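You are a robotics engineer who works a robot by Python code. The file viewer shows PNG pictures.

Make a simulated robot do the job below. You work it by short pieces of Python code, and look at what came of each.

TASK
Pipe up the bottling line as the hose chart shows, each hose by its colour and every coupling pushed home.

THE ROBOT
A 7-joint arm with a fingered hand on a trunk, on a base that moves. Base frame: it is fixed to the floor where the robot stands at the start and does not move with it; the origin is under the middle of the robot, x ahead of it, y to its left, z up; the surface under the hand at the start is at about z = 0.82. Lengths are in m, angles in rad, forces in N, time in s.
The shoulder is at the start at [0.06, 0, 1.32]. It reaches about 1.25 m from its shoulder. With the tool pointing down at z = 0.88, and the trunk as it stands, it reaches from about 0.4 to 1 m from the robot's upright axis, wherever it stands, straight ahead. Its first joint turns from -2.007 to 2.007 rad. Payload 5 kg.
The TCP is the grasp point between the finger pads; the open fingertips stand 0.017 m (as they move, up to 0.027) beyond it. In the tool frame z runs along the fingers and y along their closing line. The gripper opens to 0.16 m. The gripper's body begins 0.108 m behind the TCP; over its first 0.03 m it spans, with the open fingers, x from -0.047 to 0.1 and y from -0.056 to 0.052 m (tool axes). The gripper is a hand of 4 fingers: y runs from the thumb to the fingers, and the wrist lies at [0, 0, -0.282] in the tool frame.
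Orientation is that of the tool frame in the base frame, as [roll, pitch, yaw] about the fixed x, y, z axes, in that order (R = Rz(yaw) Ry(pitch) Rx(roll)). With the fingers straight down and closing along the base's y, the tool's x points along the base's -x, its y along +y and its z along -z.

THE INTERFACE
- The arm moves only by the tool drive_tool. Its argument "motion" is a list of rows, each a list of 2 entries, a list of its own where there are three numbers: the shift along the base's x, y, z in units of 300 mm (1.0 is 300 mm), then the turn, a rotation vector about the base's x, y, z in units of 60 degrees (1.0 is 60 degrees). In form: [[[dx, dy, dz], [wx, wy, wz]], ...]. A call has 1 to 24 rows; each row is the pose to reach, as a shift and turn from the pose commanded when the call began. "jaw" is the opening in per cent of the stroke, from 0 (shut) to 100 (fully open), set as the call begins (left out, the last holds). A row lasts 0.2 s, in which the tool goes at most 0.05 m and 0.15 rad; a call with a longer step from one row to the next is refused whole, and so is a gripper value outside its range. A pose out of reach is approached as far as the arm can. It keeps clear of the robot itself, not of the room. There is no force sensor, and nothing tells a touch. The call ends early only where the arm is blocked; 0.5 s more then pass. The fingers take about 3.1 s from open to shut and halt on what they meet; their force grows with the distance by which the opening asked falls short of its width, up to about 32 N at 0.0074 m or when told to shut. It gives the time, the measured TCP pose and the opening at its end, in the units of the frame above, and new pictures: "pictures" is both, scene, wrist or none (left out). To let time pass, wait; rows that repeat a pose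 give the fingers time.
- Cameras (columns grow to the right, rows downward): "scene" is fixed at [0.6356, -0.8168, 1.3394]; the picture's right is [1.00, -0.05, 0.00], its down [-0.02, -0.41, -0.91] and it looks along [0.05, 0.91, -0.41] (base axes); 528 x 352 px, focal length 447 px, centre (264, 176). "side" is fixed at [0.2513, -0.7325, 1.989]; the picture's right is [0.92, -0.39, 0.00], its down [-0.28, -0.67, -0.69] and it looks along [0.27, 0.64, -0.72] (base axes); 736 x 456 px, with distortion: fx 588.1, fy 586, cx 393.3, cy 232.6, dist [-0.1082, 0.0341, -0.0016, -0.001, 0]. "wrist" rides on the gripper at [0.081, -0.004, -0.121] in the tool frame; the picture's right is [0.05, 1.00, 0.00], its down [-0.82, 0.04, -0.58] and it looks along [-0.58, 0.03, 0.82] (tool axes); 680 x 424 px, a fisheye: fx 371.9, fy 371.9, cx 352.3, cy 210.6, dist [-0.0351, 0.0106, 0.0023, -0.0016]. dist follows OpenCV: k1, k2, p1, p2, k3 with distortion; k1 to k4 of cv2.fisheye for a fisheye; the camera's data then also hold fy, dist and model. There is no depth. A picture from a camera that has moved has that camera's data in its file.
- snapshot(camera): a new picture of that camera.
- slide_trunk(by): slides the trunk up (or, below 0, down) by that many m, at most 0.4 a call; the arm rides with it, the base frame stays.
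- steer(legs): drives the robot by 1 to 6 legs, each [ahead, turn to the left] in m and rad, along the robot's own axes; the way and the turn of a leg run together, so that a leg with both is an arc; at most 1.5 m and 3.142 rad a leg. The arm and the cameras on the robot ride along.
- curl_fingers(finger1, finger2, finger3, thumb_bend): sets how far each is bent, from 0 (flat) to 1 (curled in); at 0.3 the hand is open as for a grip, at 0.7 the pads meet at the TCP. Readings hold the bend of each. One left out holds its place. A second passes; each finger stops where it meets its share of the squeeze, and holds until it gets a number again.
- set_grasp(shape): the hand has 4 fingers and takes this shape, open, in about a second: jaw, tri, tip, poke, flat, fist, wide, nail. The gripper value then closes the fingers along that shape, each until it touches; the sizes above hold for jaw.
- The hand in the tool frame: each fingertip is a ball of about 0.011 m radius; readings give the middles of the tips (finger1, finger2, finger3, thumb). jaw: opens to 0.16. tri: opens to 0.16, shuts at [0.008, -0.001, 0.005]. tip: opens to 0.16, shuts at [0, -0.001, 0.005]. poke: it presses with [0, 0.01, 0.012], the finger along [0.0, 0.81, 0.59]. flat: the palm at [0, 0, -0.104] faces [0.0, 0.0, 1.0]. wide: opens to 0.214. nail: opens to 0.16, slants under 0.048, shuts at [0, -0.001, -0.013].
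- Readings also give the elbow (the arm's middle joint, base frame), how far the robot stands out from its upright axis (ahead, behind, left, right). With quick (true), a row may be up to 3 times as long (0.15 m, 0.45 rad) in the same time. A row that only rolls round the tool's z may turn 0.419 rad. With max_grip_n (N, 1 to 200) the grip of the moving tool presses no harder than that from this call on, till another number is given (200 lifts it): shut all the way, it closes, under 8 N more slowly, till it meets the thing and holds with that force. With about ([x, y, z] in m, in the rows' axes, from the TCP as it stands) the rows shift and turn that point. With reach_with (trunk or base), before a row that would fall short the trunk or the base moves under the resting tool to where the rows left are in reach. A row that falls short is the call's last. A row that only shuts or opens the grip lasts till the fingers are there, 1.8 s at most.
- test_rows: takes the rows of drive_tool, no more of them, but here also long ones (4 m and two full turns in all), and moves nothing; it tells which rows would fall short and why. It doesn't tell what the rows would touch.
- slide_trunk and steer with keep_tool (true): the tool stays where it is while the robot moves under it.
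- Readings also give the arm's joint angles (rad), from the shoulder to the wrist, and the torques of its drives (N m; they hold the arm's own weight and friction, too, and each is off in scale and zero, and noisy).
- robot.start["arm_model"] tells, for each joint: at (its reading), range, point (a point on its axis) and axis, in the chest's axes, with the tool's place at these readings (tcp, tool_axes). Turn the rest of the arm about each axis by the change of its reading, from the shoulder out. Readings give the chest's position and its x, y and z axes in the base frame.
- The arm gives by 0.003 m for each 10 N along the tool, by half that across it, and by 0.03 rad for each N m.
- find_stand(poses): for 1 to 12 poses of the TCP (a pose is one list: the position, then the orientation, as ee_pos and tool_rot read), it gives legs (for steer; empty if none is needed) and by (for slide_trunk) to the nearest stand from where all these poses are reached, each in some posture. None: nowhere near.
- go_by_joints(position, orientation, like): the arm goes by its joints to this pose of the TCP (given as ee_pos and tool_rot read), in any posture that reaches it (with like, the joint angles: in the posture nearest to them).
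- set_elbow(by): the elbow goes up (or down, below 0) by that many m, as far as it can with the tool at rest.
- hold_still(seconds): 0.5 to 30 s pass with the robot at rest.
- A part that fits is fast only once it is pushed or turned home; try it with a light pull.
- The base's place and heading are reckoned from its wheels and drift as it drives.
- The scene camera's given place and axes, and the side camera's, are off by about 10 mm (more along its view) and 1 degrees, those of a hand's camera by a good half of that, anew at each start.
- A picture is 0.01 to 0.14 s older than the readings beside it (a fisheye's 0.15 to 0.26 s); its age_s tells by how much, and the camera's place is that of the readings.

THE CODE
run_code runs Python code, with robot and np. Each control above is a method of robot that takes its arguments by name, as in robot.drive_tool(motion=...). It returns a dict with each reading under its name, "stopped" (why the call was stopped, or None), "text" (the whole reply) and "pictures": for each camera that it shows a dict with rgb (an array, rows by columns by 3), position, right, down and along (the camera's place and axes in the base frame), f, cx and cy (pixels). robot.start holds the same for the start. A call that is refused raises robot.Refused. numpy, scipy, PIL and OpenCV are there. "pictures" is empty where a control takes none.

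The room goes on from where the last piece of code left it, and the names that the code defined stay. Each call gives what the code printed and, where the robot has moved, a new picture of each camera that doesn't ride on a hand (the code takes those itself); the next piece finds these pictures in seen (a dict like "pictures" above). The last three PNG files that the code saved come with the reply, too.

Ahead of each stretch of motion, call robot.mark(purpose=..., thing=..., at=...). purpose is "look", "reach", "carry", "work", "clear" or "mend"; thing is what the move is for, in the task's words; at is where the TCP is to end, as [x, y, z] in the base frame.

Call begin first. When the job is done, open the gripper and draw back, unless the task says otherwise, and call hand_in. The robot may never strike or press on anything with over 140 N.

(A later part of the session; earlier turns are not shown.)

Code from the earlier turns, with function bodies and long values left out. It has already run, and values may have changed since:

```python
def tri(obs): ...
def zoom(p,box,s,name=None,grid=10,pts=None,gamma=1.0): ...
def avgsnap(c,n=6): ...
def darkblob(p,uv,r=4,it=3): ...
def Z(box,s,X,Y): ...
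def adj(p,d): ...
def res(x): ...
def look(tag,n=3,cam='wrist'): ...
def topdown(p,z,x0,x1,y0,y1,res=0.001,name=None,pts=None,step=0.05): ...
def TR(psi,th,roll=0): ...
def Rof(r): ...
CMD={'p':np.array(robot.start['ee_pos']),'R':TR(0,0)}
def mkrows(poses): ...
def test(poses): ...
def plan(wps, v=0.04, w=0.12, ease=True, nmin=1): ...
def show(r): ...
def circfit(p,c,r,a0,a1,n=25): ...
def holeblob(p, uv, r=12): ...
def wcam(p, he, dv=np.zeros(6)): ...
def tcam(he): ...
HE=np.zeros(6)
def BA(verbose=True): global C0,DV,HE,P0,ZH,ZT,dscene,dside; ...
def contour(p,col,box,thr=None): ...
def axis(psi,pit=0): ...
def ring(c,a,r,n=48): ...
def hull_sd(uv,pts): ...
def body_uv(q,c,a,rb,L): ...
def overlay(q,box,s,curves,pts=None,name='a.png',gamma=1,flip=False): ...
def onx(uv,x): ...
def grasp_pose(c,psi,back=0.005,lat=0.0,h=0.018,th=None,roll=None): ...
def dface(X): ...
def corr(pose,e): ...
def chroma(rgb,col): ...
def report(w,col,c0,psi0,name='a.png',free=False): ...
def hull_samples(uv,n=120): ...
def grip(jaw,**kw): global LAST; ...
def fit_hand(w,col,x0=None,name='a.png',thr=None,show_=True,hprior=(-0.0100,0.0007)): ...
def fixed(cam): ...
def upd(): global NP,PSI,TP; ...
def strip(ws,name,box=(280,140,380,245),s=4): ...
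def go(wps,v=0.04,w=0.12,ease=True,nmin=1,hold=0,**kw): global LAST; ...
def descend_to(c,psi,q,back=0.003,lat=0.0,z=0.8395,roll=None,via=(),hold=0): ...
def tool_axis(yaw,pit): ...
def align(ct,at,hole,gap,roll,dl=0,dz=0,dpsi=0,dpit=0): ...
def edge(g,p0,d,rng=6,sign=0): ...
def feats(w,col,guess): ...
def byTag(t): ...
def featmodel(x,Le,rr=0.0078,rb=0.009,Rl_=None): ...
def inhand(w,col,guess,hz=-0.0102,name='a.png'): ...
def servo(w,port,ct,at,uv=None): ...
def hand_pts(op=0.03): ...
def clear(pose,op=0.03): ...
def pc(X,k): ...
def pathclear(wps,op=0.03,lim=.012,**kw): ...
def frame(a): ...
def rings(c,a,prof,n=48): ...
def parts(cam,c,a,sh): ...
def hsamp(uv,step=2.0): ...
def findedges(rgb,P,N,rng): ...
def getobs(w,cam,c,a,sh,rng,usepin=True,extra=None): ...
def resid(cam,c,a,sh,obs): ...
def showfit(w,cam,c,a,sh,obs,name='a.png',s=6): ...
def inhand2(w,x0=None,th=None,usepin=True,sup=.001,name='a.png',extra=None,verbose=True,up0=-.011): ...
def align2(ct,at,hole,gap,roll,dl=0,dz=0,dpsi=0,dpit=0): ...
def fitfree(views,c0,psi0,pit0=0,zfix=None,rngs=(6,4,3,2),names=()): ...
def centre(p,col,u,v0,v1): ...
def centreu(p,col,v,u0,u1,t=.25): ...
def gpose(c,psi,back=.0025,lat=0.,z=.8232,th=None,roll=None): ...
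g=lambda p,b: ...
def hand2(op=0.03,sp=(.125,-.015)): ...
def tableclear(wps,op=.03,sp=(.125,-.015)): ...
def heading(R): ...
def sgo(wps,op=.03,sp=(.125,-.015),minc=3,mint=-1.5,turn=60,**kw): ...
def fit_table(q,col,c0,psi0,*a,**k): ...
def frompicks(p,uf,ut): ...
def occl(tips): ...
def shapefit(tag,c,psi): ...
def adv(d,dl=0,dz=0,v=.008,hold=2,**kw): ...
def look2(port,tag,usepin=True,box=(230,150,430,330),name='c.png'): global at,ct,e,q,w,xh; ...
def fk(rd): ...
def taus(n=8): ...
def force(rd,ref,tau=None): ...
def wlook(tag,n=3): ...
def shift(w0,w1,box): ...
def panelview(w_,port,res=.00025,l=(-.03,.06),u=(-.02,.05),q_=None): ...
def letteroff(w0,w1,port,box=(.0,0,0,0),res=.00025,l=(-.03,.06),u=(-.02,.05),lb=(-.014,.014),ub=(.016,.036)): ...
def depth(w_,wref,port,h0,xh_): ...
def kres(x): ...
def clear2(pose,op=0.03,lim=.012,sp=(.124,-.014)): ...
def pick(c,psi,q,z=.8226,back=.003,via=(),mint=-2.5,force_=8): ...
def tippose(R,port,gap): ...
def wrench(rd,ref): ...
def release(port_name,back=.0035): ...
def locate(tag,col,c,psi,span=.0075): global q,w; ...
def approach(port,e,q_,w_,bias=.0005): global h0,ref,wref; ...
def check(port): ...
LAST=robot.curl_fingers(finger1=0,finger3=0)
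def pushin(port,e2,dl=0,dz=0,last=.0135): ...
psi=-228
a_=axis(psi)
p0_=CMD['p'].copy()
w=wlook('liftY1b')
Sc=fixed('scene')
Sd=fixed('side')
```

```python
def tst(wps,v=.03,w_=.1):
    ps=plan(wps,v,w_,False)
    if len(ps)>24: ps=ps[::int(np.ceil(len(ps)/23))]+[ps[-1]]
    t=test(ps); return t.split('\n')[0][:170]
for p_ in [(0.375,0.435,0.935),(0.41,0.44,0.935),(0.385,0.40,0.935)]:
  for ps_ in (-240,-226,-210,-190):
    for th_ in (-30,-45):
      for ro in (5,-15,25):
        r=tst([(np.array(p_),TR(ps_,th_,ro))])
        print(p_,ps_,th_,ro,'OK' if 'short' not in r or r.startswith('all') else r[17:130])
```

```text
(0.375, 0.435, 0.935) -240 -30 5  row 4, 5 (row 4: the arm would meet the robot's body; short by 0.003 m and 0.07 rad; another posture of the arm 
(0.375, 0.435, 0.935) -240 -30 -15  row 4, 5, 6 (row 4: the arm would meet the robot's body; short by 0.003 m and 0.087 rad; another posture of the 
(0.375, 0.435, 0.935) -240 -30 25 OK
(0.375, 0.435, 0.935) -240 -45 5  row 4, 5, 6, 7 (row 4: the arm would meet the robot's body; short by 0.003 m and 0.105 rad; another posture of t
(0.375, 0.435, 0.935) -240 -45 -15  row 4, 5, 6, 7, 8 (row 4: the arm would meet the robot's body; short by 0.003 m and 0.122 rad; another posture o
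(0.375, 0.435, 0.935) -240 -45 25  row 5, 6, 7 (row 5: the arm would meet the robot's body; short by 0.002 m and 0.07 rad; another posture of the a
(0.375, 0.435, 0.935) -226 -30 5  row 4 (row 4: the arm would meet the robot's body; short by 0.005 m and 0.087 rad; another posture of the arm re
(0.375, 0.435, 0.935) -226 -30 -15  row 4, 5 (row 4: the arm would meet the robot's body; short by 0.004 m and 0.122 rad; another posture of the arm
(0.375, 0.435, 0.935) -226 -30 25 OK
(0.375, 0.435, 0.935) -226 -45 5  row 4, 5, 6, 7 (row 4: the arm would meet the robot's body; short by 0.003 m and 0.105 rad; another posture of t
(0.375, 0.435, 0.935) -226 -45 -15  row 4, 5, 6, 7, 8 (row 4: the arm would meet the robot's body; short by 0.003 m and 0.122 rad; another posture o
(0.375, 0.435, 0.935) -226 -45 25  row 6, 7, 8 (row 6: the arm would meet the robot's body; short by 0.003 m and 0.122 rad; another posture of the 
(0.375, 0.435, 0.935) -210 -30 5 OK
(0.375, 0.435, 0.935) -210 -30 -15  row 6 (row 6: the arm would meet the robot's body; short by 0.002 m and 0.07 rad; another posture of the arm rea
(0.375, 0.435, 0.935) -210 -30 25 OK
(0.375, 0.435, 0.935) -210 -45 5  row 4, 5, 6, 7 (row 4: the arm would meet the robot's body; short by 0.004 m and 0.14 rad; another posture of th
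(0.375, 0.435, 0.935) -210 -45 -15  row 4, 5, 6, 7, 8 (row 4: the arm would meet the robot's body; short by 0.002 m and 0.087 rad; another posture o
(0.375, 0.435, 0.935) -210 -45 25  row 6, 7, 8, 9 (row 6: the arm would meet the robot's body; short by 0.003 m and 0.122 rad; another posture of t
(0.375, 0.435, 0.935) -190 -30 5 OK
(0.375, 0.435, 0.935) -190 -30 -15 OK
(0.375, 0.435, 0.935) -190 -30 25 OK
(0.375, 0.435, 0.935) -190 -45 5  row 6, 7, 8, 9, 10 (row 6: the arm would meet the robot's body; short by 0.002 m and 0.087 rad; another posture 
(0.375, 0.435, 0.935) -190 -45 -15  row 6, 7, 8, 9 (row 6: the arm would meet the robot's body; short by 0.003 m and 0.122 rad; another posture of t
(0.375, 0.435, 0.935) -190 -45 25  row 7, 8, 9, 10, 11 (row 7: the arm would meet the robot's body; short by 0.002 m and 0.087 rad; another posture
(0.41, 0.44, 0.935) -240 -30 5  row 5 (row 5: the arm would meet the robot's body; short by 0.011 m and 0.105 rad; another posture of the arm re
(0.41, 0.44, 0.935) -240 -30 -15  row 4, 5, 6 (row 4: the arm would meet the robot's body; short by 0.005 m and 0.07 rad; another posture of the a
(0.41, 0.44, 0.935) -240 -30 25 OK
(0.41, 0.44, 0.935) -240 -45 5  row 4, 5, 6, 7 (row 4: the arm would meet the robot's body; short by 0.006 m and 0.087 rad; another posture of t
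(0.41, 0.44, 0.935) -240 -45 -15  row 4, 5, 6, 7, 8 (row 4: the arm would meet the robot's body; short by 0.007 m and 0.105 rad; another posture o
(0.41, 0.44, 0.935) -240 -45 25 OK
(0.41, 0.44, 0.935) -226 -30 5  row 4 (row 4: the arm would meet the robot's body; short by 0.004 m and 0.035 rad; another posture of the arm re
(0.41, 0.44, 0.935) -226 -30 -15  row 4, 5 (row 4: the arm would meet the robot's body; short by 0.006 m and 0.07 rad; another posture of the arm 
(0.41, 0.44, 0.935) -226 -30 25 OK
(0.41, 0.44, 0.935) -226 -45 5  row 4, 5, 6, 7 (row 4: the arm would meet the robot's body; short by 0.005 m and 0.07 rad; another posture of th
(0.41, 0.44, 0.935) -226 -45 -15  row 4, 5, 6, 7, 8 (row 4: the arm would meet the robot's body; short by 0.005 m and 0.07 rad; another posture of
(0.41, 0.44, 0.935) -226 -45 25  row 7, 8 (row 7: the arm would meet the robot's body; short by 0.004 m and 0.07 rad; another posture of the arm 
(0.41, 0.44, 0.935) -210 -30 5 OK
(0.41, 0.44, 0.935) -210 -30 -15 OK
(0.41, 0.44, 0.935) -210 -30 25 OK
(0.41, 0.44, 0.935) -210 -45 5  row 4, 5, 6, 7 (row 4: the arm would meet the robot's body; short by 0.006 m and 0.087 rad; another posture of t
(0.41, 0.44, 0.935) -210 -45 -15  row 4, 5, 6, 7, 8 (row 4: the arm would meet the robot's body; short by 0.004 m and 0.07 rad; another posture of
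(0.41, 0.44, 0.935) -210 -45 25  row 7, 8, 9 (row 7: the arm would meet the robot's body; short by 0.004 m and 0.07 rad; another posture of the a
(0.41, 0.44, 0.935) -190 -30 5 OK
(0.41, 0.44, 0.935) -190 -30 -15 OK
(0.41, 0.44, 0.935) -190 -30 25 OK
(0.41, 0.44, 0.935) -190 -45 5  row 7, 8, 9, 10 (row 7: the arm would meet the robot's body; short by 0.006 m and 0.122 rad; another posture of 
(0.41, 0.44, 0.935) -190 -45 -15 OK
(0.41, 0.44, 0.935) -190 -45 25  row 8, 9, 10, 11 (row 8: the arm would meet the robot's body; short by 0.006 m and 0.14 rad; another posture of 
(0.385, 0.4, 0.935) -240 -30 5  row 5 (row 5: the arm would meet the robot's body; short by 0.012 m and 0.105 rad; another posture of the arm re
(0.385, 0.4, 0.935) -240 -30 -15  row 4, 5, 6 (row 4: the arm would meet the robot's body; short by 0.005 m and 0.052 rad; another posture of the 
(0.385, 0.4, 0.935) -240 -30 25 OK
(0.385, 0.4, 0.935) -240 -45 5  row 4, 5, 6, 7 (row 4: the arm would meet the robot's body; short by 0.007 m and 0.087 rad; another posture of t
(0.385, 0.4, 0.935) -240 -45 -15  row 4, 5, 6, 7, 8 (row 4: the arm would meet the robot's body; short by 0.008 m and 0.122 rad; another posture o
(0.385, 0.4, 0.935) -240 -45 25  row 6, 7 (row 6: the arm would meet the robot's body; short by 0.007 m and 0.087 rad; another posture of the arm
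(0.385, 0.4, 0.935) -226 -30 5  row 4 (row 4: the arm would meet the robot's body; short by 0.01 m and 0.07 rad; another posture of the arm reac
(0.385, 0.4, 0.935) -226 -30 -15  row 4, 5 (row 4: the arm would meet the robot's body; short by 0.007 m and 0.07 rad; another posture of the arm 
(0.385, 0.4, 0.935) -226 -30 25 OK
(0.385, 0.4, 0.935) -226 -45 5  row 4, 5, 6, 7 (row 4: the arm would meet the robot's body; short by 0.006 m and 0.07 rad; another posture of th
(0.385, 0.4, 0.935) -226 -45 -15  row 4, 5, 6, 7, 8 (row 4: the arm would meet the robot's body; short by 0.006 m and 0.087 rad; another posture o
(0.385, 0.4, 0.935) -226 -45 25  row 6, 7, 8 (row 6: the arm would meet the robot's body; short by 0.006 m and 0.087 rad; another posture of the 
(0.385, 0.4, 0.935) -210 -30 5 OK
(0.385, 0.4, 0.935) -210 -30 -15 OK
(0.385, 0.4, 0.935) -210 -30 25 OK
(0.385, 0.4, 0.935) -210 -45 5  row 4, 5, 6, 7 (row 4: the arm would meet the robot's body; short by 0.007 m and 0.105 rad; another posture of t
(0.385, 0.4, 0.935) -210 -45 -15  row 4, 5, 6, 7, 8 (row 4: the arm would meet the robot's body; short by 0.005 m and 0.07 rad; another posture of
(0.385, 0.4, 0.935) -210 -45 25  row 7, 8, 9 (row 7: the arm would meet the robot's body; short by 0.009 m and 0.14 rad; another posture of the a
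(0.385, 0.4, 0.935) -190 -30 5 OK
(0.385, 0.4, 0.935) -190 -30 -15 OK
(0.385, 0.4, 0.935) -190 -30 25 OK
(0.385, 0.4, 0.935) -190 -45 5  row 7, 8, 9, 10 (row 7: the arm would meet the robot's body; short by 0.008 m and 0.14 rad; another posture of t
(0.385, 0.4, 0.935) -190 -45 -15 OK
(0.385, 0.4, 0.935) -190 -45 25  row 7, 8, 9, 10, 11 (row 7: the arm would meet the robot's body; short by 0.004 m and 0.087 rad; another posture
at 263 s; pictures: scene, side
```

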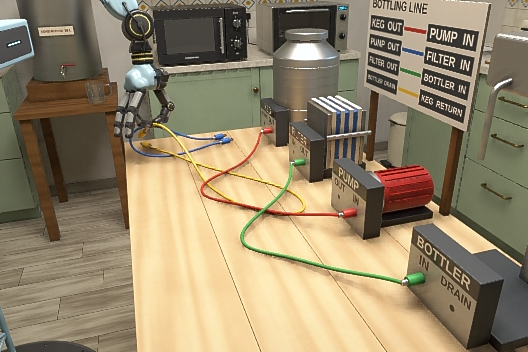

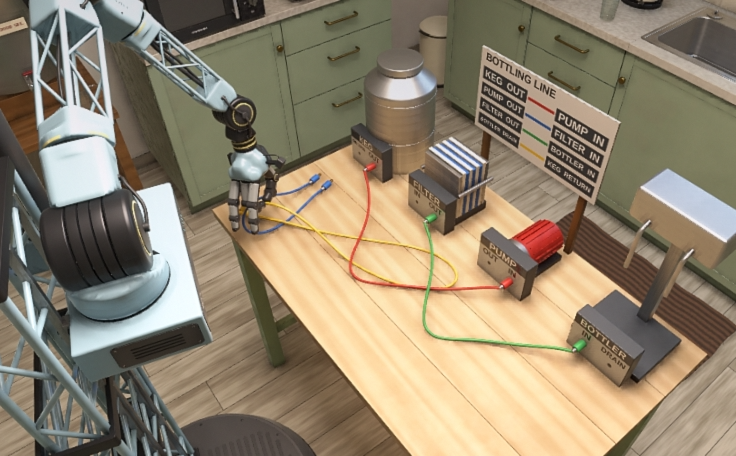

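```python
wps=[(np.array([0.40,0.428,0.932]),TR(-190,-40,-3))]
print(tst(wps))
if 'fall short' not in tst(wps):
    sgo(wps,op=.001,sp=(.095,.004),v=.02,w=.09,hold=1)
w=wlook('liftY1c'); q=wcam(w,HE); zoom(w,(0,0,680,424),1.6,'a.png',grid=50,gamma=.8); print(LAST['fingertips'],LAST['grip_width'])
Sc=fixed('scene'); Sd=fixed('side'); zoom(Sc,(80,70,260,190),6,'b.png',grid=20); zoom(Sd,(190,130,370,270),6,'c.png',grid=20)
```

```text
would fall short: row 8, 9 (row 8: the arm would meet the robot's body; short by 0.006 m and 0.14 rad; another posture of the arm reaches the last pose; with reach_with t
[[0.03, 0.0933, 0.0054], [-0.0001, 0.0094, -0.0112], [-0.0303, 0.0934, 0.005], [0.0002, -0.015, -0.0135]] 0.0001
at 263 s; pictures: scene, side, a.png, b.png, c.png
```

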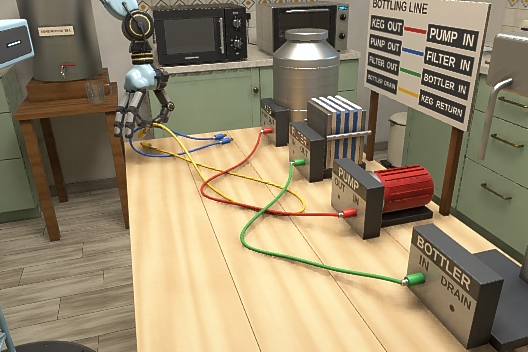

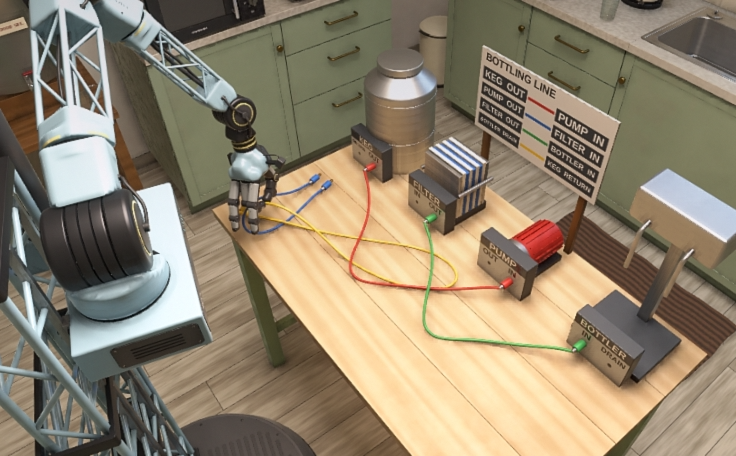

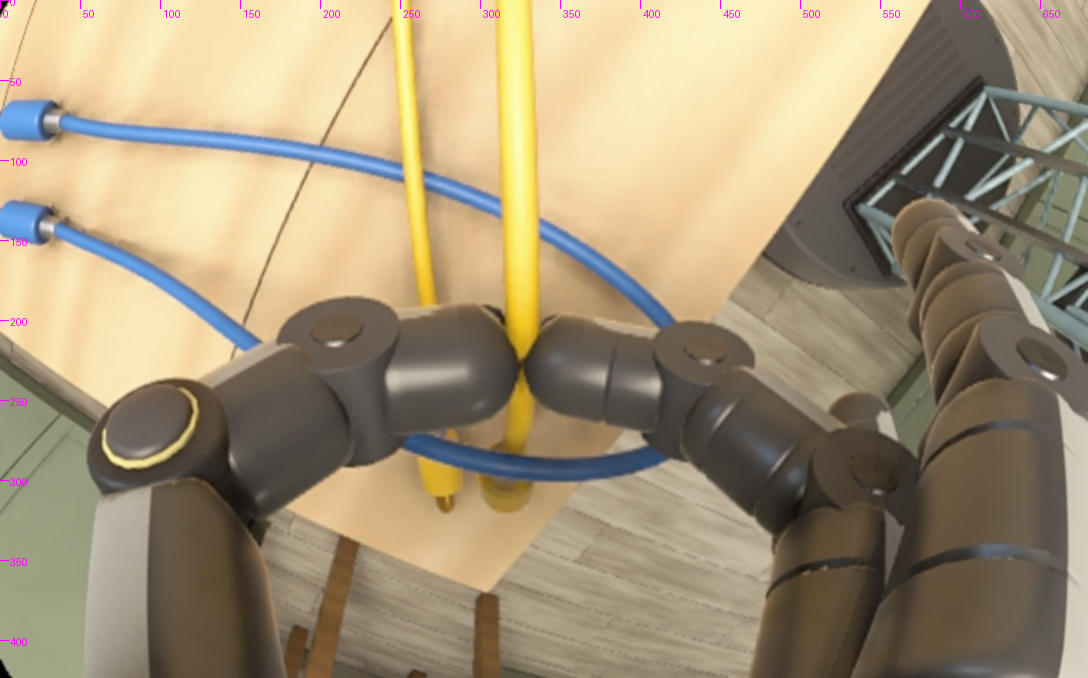

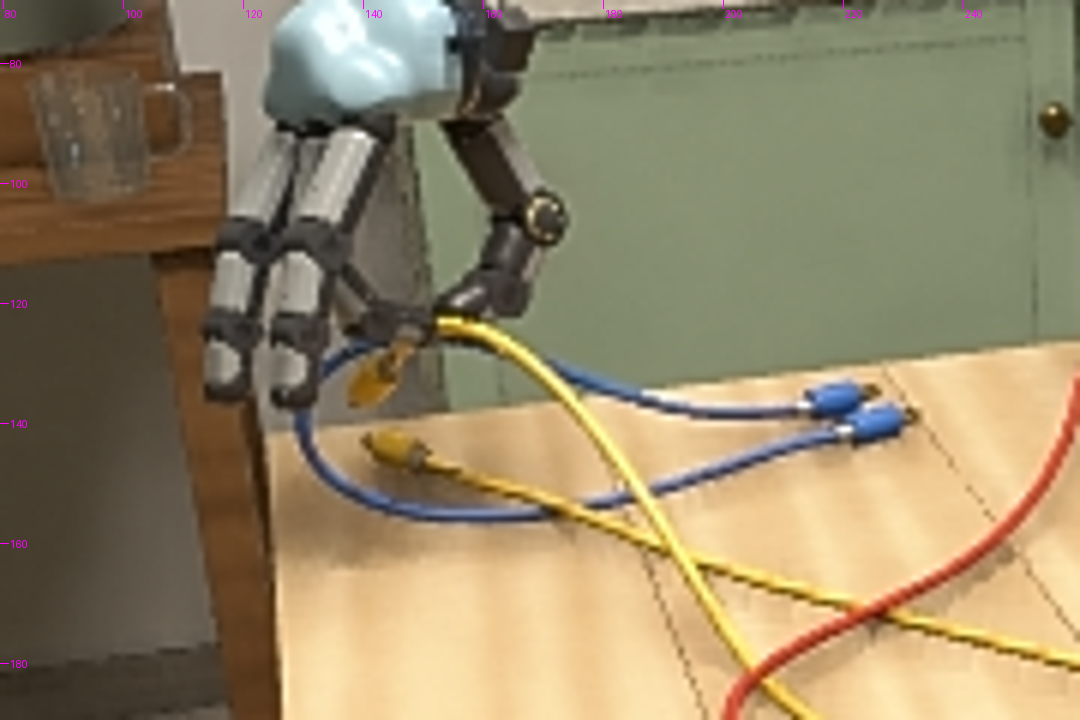

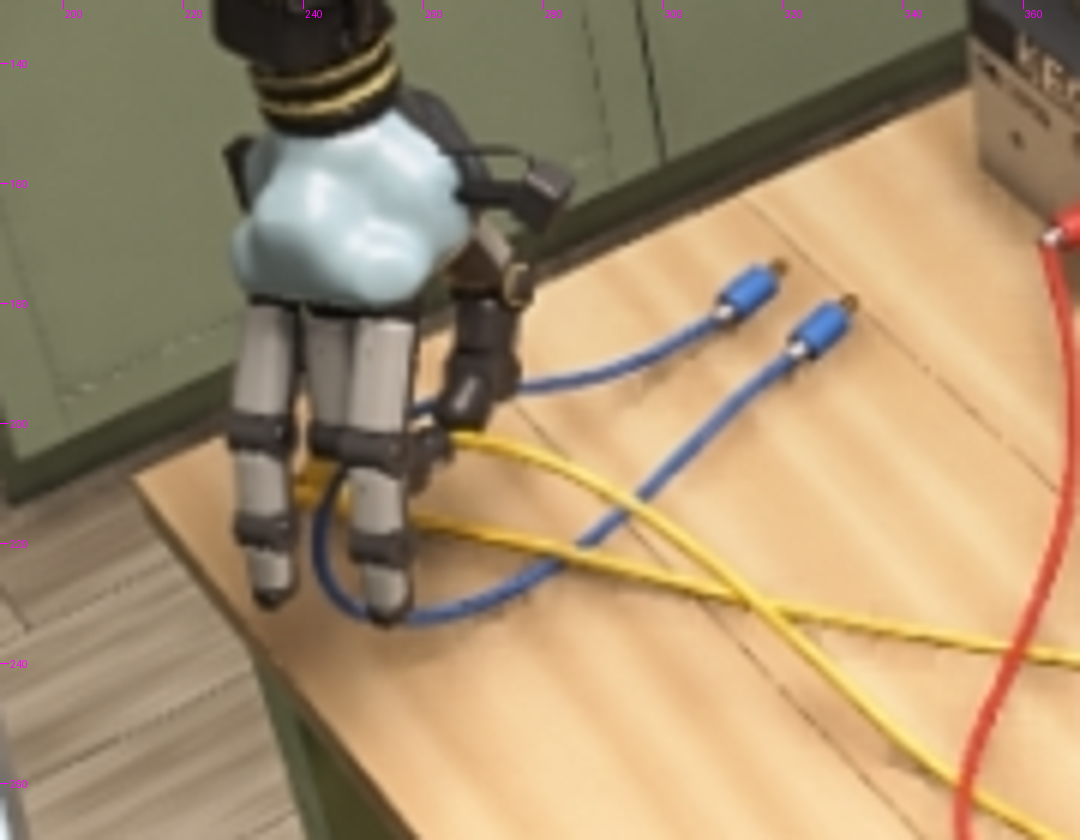

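```python
for p_ in [(0.40,0.428,0.932),(0.415,0.435,0.93)]:
  for ps_ in (-205,-190,-175,-160):
    row=[]
    for th_ in (-32,-38,-45,-52):
      for ro in (-15,0,12):
        r=test(plan([(np.array(p_),TR(ps_,th_,ro))],.02,.09,True)[:24])
        row.append('%d/%d:%s'%(th_,ro,'no' if 'fall short:' in r else 'OK'))
    print(p_,ps_,' '.join(row))
```

```text
(0.4, 0.428, 0.932) -205 -32/-15:OK -32/0:OK -32/12:OK -38/-15:no -38/0:no -38/12:no -45/-15:no -45/0:no -45/12:no -52/-15:no -52/0:no -52/12:no
(0.4, 0.428, 0.932) -190 -32/-15:OK -32/0:OK -32/12:OK -38/-15:OK -38/0:no -38/12:no -45/-15:OK -45/0:no -45/12:no -52/-15:no -52/0:no -52/12:no
(0.4, 0.428, 0.932) -175 -32/-15:OK -32/0:OK -32/12:OK -38/-15:OK -38/0:OK -38/12:no -45/-15:OK -45/0:no -45/12:no -52/-15:OK -52/0:no -52/12:no
(0.4, 0.428, 0.932) -160 -32/-15:OK -32/0:OK -32/12:OK -38/-15:OK -38/0:OK -38/12:OK -45/-15:OK -45/0:OK -45/12:no -52/-15:OK -52/0:OK -52/12:no
(0.415, 0.435, 0.93) -205 -32/-15:OK -32/0:OK -32/12:OK -38/-15:no -38/0:no -38/12:no -45/-15:no -45/0:no -45/12:no -52/-15:no -52/0:no -52/12:no
(0.415, 0.435, 0.93) -190 -32/-15:OK -32/0:OK -32/12:OK -38/-15:OK -38/0:no -38/12:no -45/-15:OK -45/0:no -45/12:no -52/-15:no -52/0:no -52/12:no
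(0.415, 0.435, 0.93) -175 -32/-15:OK -32/0:OK -32/12:OK -38/-15:OK -38/0:OK -38/12:no -45/-15:OK -45/0:no -45/12:no -52/-15:OK -52/0:no -52/12:no
(0.415, 0.435, 0.93) -160 -32/-15:OK -32/0:OK -32/12:OK -38/-15:OK -38/0:OK -38/12:OK -45/-15:OK -45/0:OK -45/12:no -52/-15:OK -52/0:OK -52/12:no
at 263 s; pictures: scene, side
```

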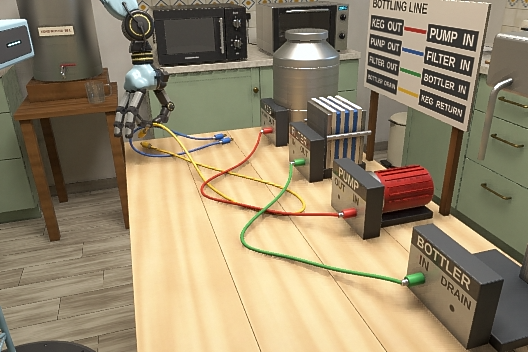

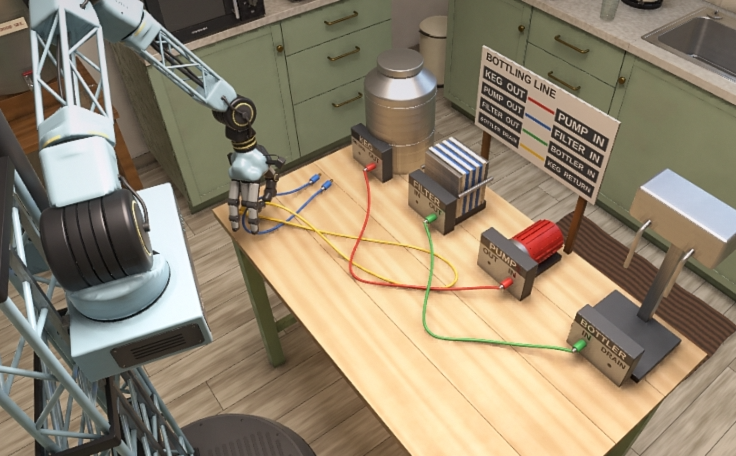

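```python
wps=[(np.array([0.398,0.430,0.932]),TR(-178,-42,-10))]
r=test(plan(wps,.02,.09,True)); print(r[:100])
if 'fall short:' not in r:
    sgo(wps,op=.001,sp=(.095,.004),v=.02,w=.09,hold=1,turn=70)
w=wlook('liftY1c'); q=wcam(w,HE); zoom(w,(0,0,680,424),1.6,'a.png',grid=50,gamma=.8); print(LAST['fingertips'],LAST['grip_width'])
Sc=fixed('scene'); Sd=fixed('side'); zoom(Sc,(80,70,260,190),6,'b.png',grid=20); zoom(Sd,(190,130,370,270),6,'c.png',grid=20)
```

```text
every row is in reach
fingertips at the last pose, as now bent (base frame): [[0.427, 0.335, 0.93], 
t 266.1 stopped None pos [0.3973, 0.4297, 0.9309] err mm [-0.7 -0.3 -1.1] rot err [-0.0019  0.0057  0.003 ]
  bend [0.27, 0.75, 0.27, 0.85] tips [[0.03, 0.0933, 0.0054], [-0.0002, 0.0087, -0.0119], [-0.0303, 0.0934, 0.005], [0.0002, -0.015, -0.0135]]
  q [-1.653, 1.058, -0.461, 2.313, 0.621, -0.532, 2.477] tau [-1.1, -34.72, -8.77, -1.64, 0.2, -1.34, 0.15] elbow [0.0405, 0.4529, 1.5636]
[[0.03, 0.0933, 0.0054], [-0.0002, 0.0087, -0.0119], [-0.0303, 0.0934, 0.005], [0.0002, -0.015, -0.0135]] 0.0001
at 267 s; pictures: scene, side, a.png, b.png, c.png
```

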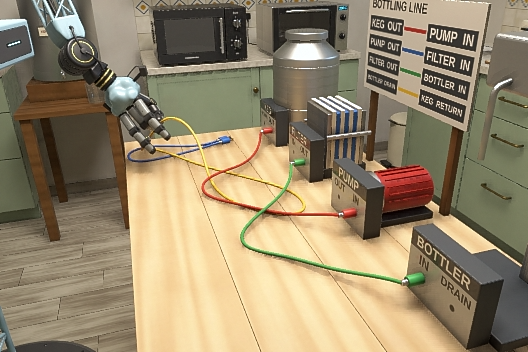

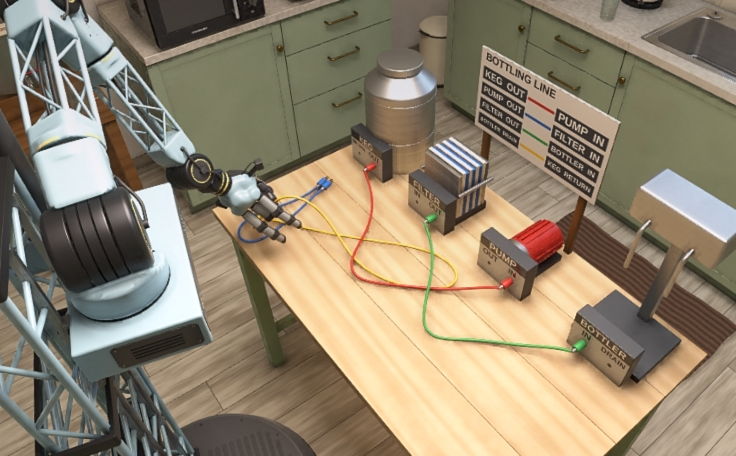

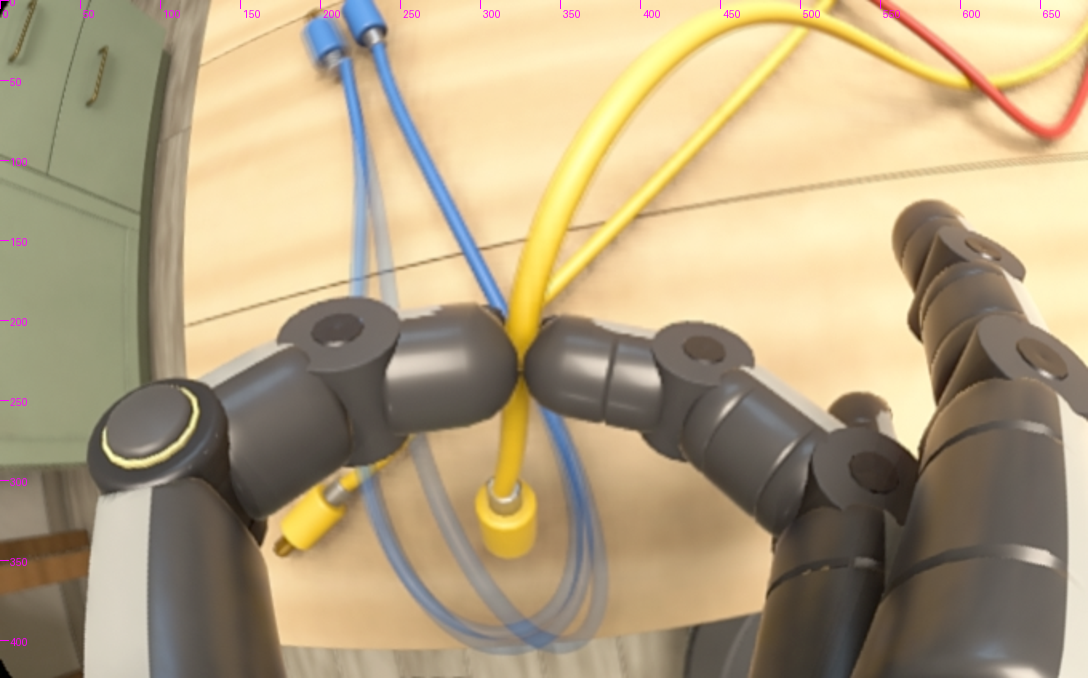

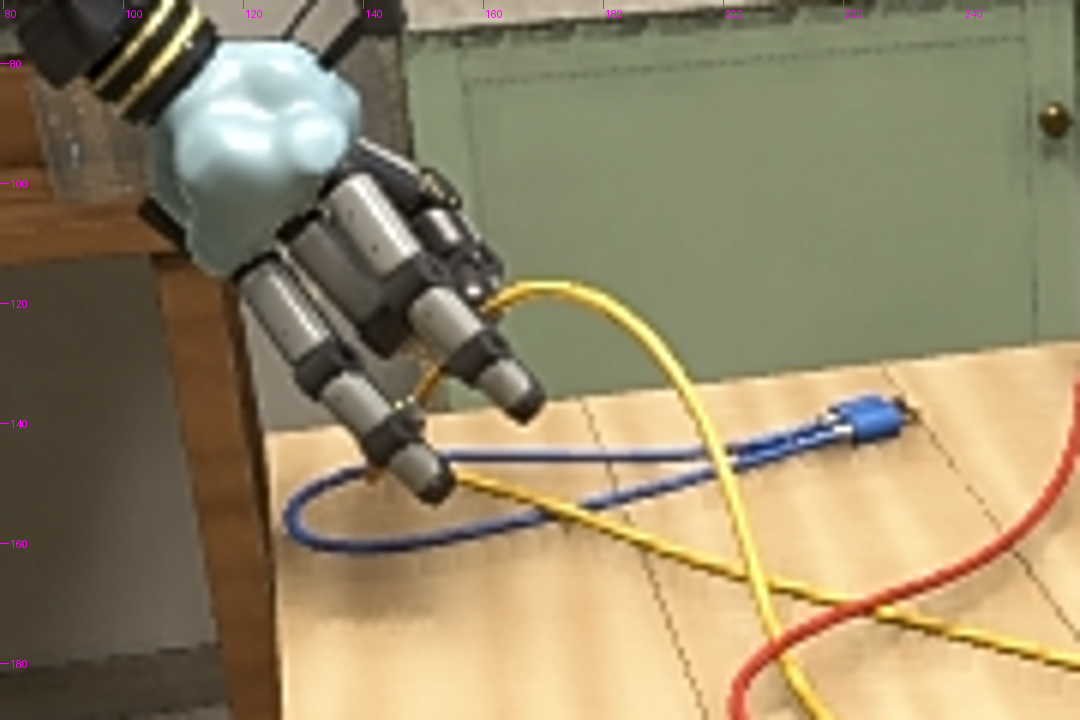

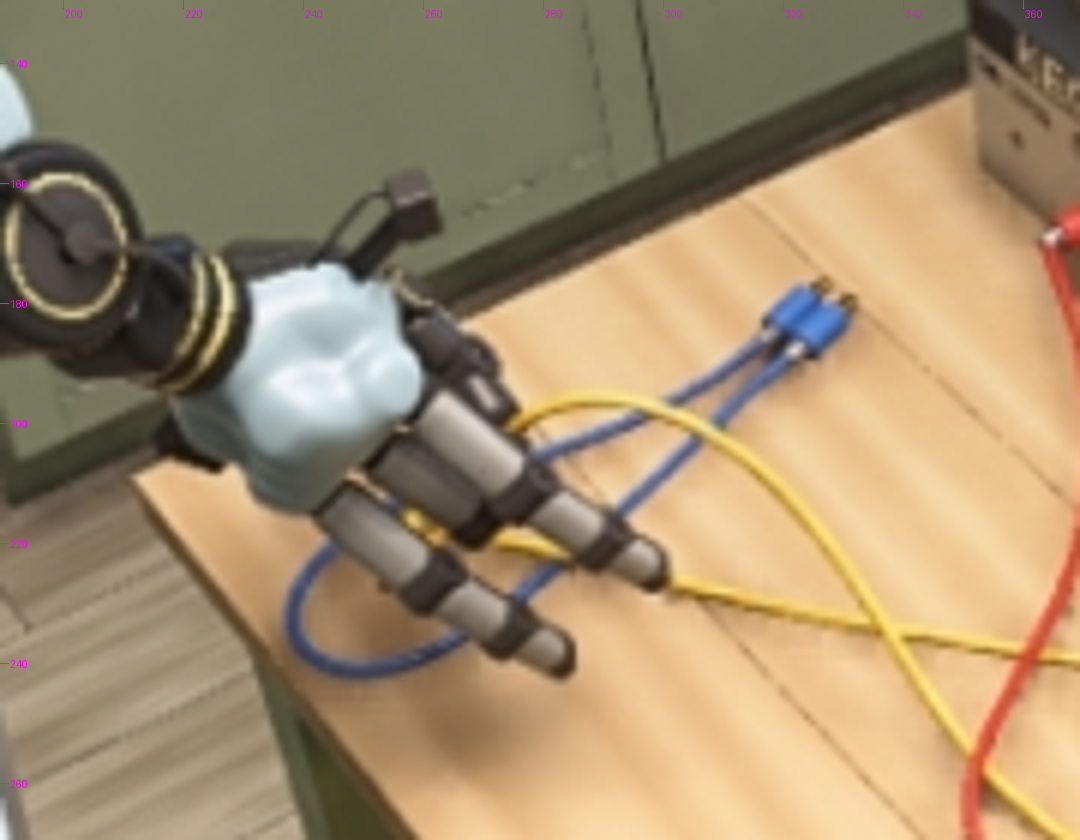

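```python
robot.mark(purpose='carry',thing='yellow hose end to BOTTLER DRAIN',at=[0.78,-0.34,0.93])
wps=[(np.array([0.39,0.33,0.96]),TR(-160,-20,-2)),(np.array([0.385,0.20,0.965]),TR(-130,-6,4)),(np.array([0.44,-0.03,0.96]),TR(-85,-4,5))]
print(tst(wps))
if 'fall short' not in tst(wps):
    sgo(wps,op=.001,sp=(.095,.004),v=.035,w=.11,hold=0,turn=130)
w=wlook('carryY1'); q=wcam(w,HE); zoom(w,(0,0,680,424),1.6,'a.png',grid=50,gamma=.8)
Sc=fixed('scene'); Sd=fixed('side'); zoom(Sc,(80,70,528,352),2.5,'b.png',grid=50); zoom(Sd,(190,130,690,456),2.3,'c.png',grid=50)
```

```text
would fall short: row 13, 14, 15, 16, 17, 18, 19 (row 13: joint 4 at its end (1 is at the shoulder); short by 0.014 m and 0.052 rad; another posture of the arm reaches th
at 267 s; pictures: scene, side, a.png, b.png, c.png
```

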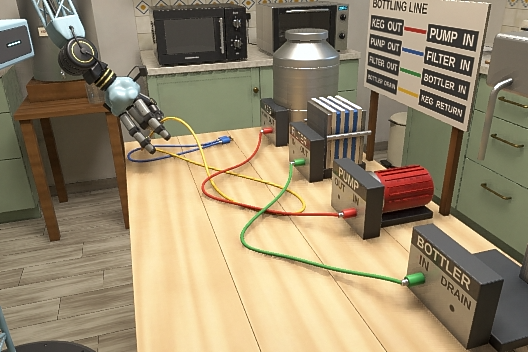

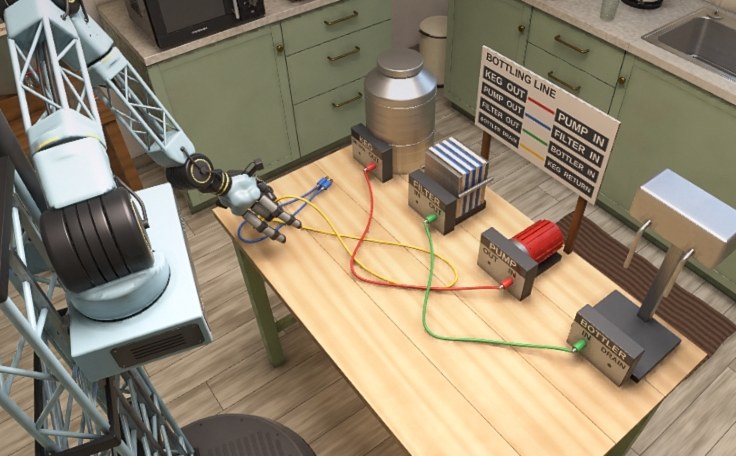

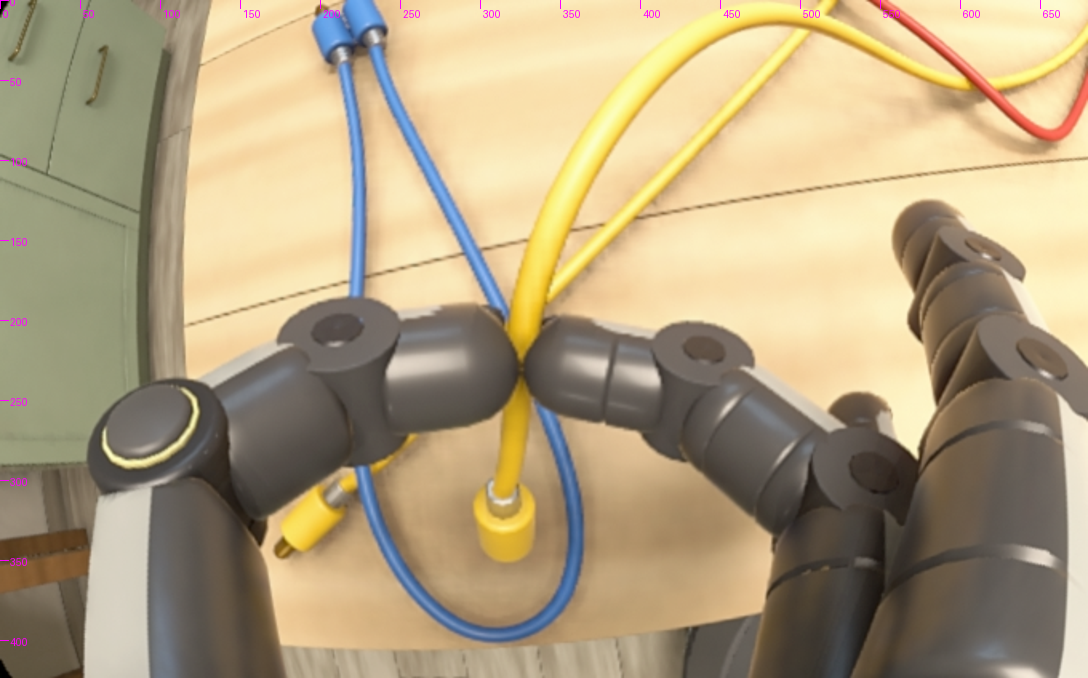

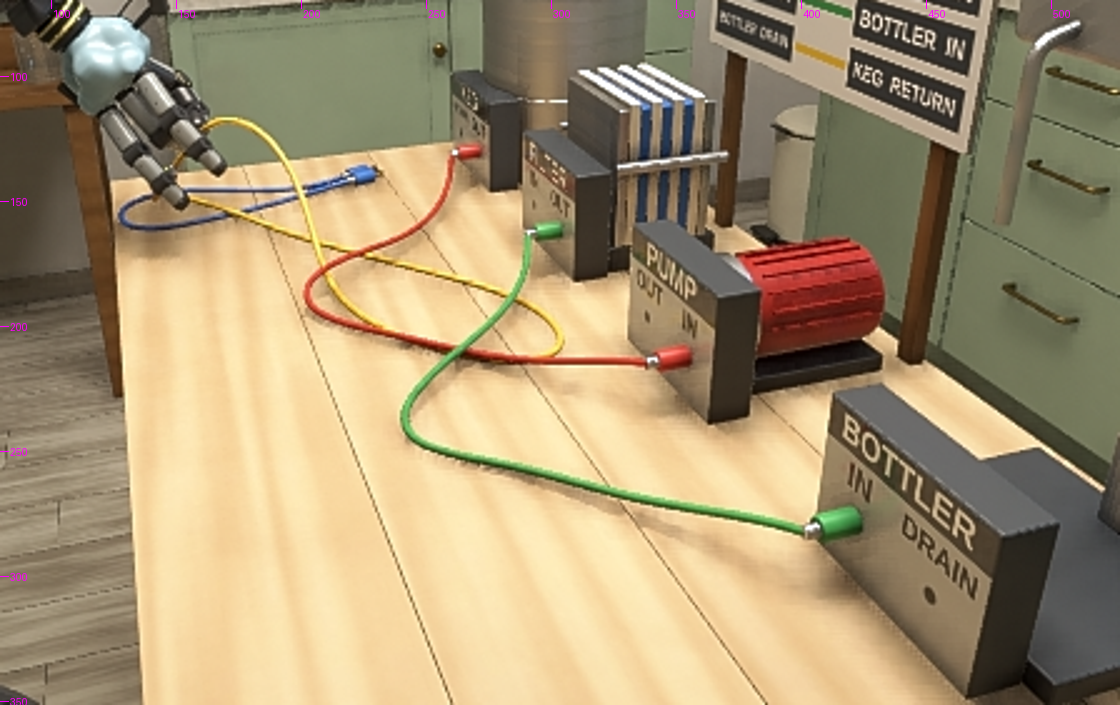

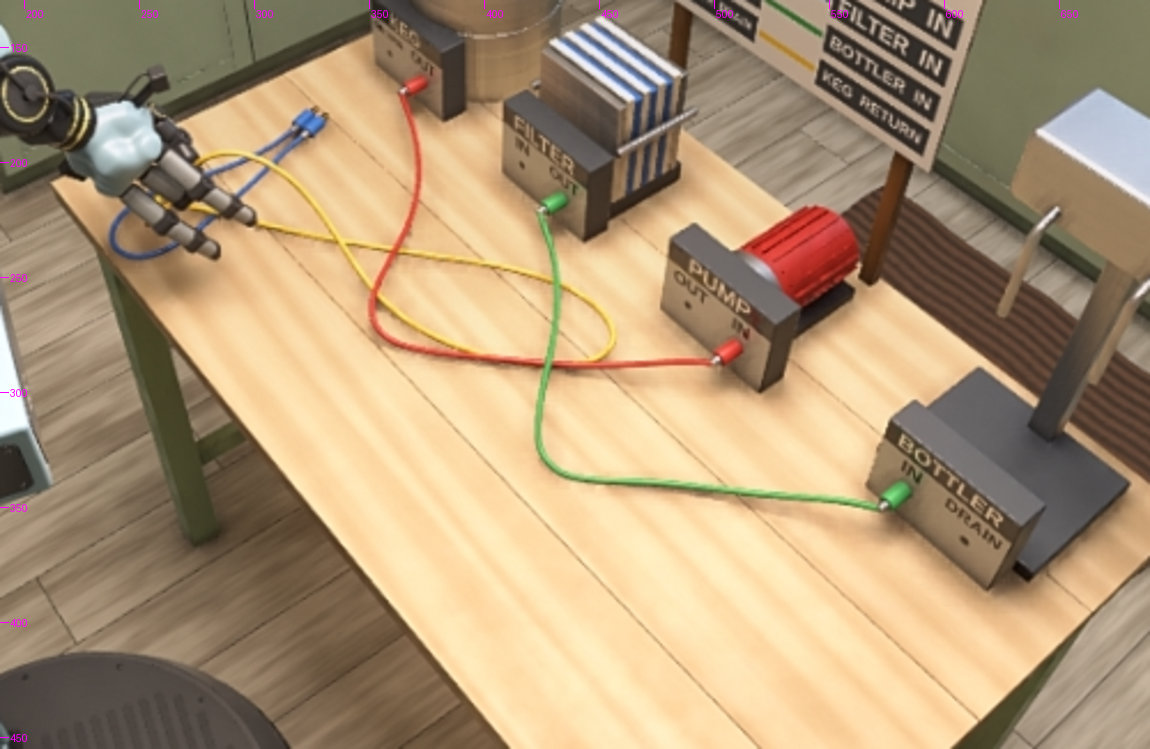

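```python
cands=[[(np.array([0.40,0.34,0.95]),TR(-160,-16,0)),(np.array([0.41,0.22,0.95]),TR(-135,-4,5)),(np.array([0.455,-0.02,0.95]),TR(-85,-4,5))],
[(np.array([0.41,0.34,0.95]),TR(-160,-14,0)),(np.array([0.425,0.22,0.95]),TR(-130,-2,5)),(np.array([0.48,-0.03,0.95]),TR(-85,-4,5))]]
for wps in cands:
    r=tst(wps); print(r)
    if 'fall short' not in r:
        sgo(wps,op=.001,sp=(.095,.004),v=.035,w=.11,hold=0,turn=130); break
w=wlook('carryY1'); q=wcam(w,HE); zoom(w,(0,0,680,424),1.6,'a.png',grid=50,gamma=.8)
Sc=fixed('scene'); Sd=fixed('side'); zoom(Sc,(80,70,528,352),2.5,'b.png',grid=50); zoom(Sd,(190,130,690,456),2.3,'c.png',grid=50)
```

```text
every row is in reach
t 270.7 stopped None pos [0.4553, -0.0208, 0.9492] err mm [ 0.3 -0.8 -0.8] rot err [ 0.0033  0.0022 -0.005 ]
  bend [0.27, 0.75, 0.27, 0.85] tips [[0.03, 0.0933, 0.0054], [0.0006, 0.0079, -0.0116], [-0.0303, 0.0934, 0.005], [0.0002, -0.015, -0.0135]]
  q [-0.499, 0.899, -0.644, 2.478, -1.232, -0.6, 1.192] tau [-1.68, -30.52, -7.68, -0.84, 0.08, -0.25, 0.2] elbow [0.4306, 0.1746, 1.6362]
at 271 s; pictures: scene, side, a.png, b.png, c.png
```

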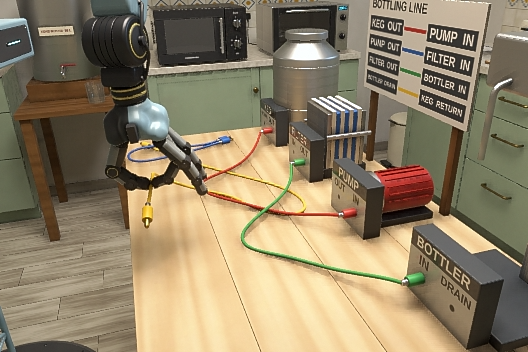

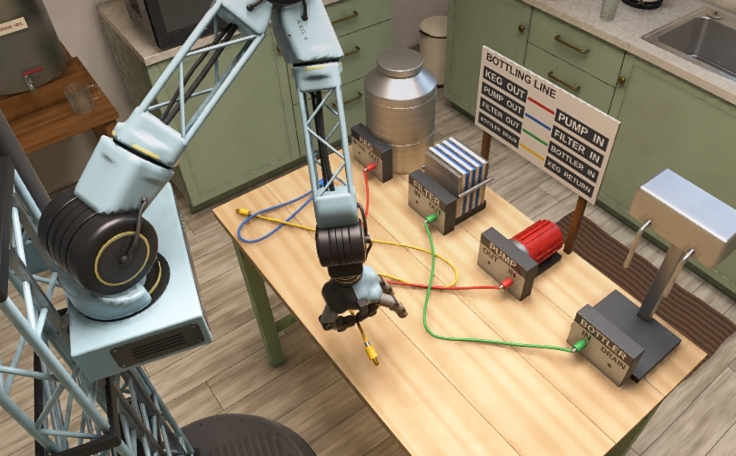

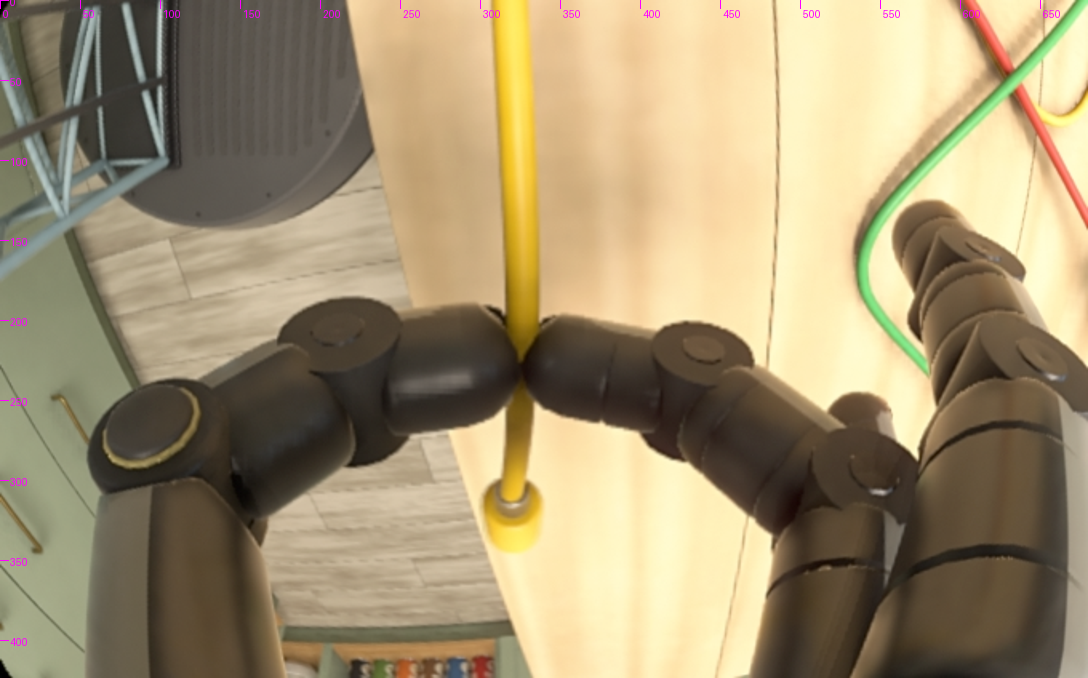

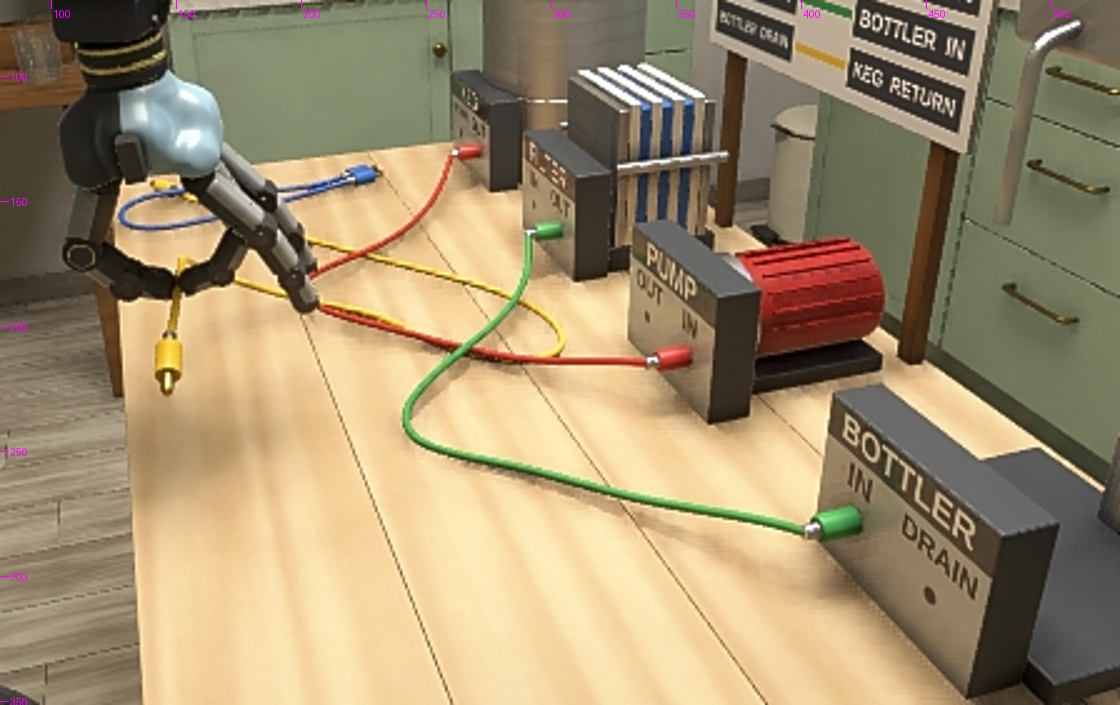

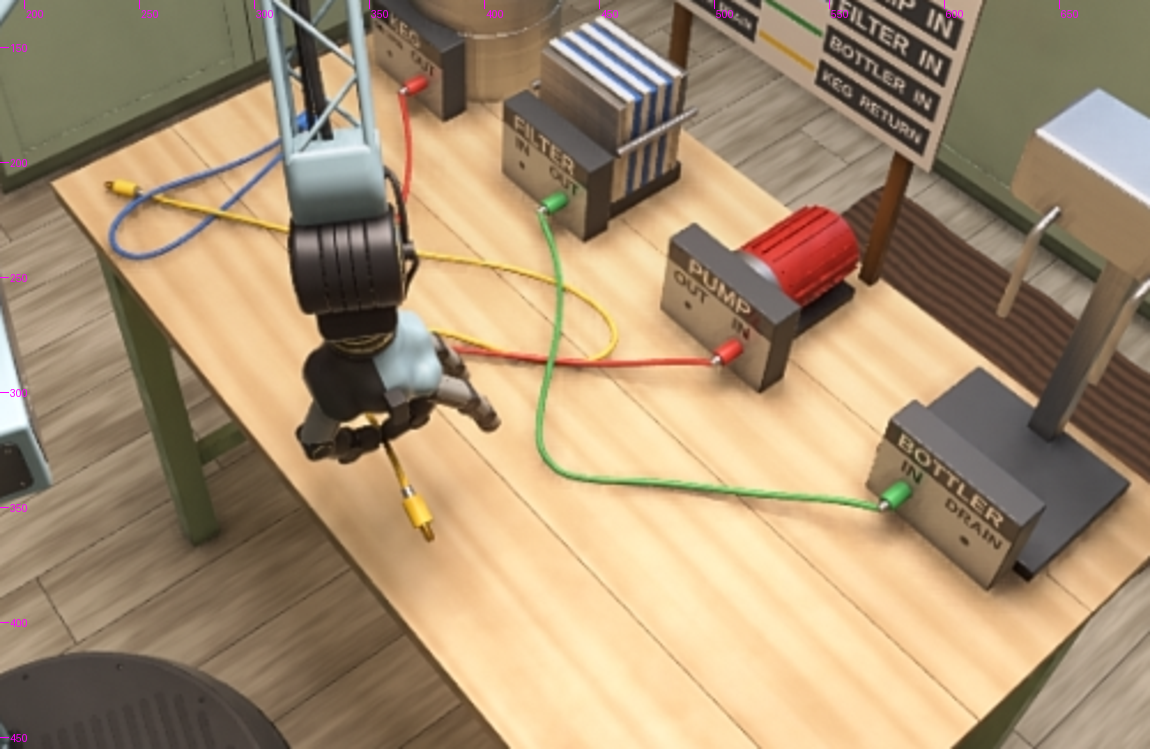

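```python
wps=[(np.array([0.56,-0.25,0.95]),TR(-50,-4,5)),(np.array([0.715,-0.352,0.90]),TR(-14,-2,6)),(np.array([0.705,-0.350,0.868]),TR(-12,0,7))]
r=tst(wps); print(r)
if 'fall short' not in r:
    sgo(wps,op=.001,sp=(.095,.004),v=.03,w=.11,hold=0,turn=100)
w=wlook('carryY1b'); q=wcam(w,HE); zoom(w,(0,0,680,424),1.6,'a.png',grid=50,gamma=.8)
Sc=fixed('scene'); Sd=fixed('side'); zoom(Sc,(80,70,528,352),2.5,'b.png',grid=50); zoom(Sd,(190,130,690,456),2.3,'c.png',grid=50)
```

```text
every row is in reach
t 275.0 stopped None pos [0.7062, -0.3518, 0.8662] err mm [ 1.2 -1.8 -1.8] rot err [-0.0053 -0.003  -0.0012]
  bend [0.27, 0.75, 0.27, 0.85] tips [[0.03, 0.0933, 0.0054], [0.0006, 0.0079, -0.0116], [-0.0303, 0.0934, 0.005], [0.0002, -0.015, -0.0135]]
  q [0.077, 1.318, -0.738, 1.463, -1.957, -0.92, 0.492] tau [-1.99, -46.9, -14.91, -6.02, 0.08, -0.26, 0.23] elbow [0.5492, -0.0659, 1.4463]
at 275 s; pictures: scene, side, a.png, b.png, c.png
```

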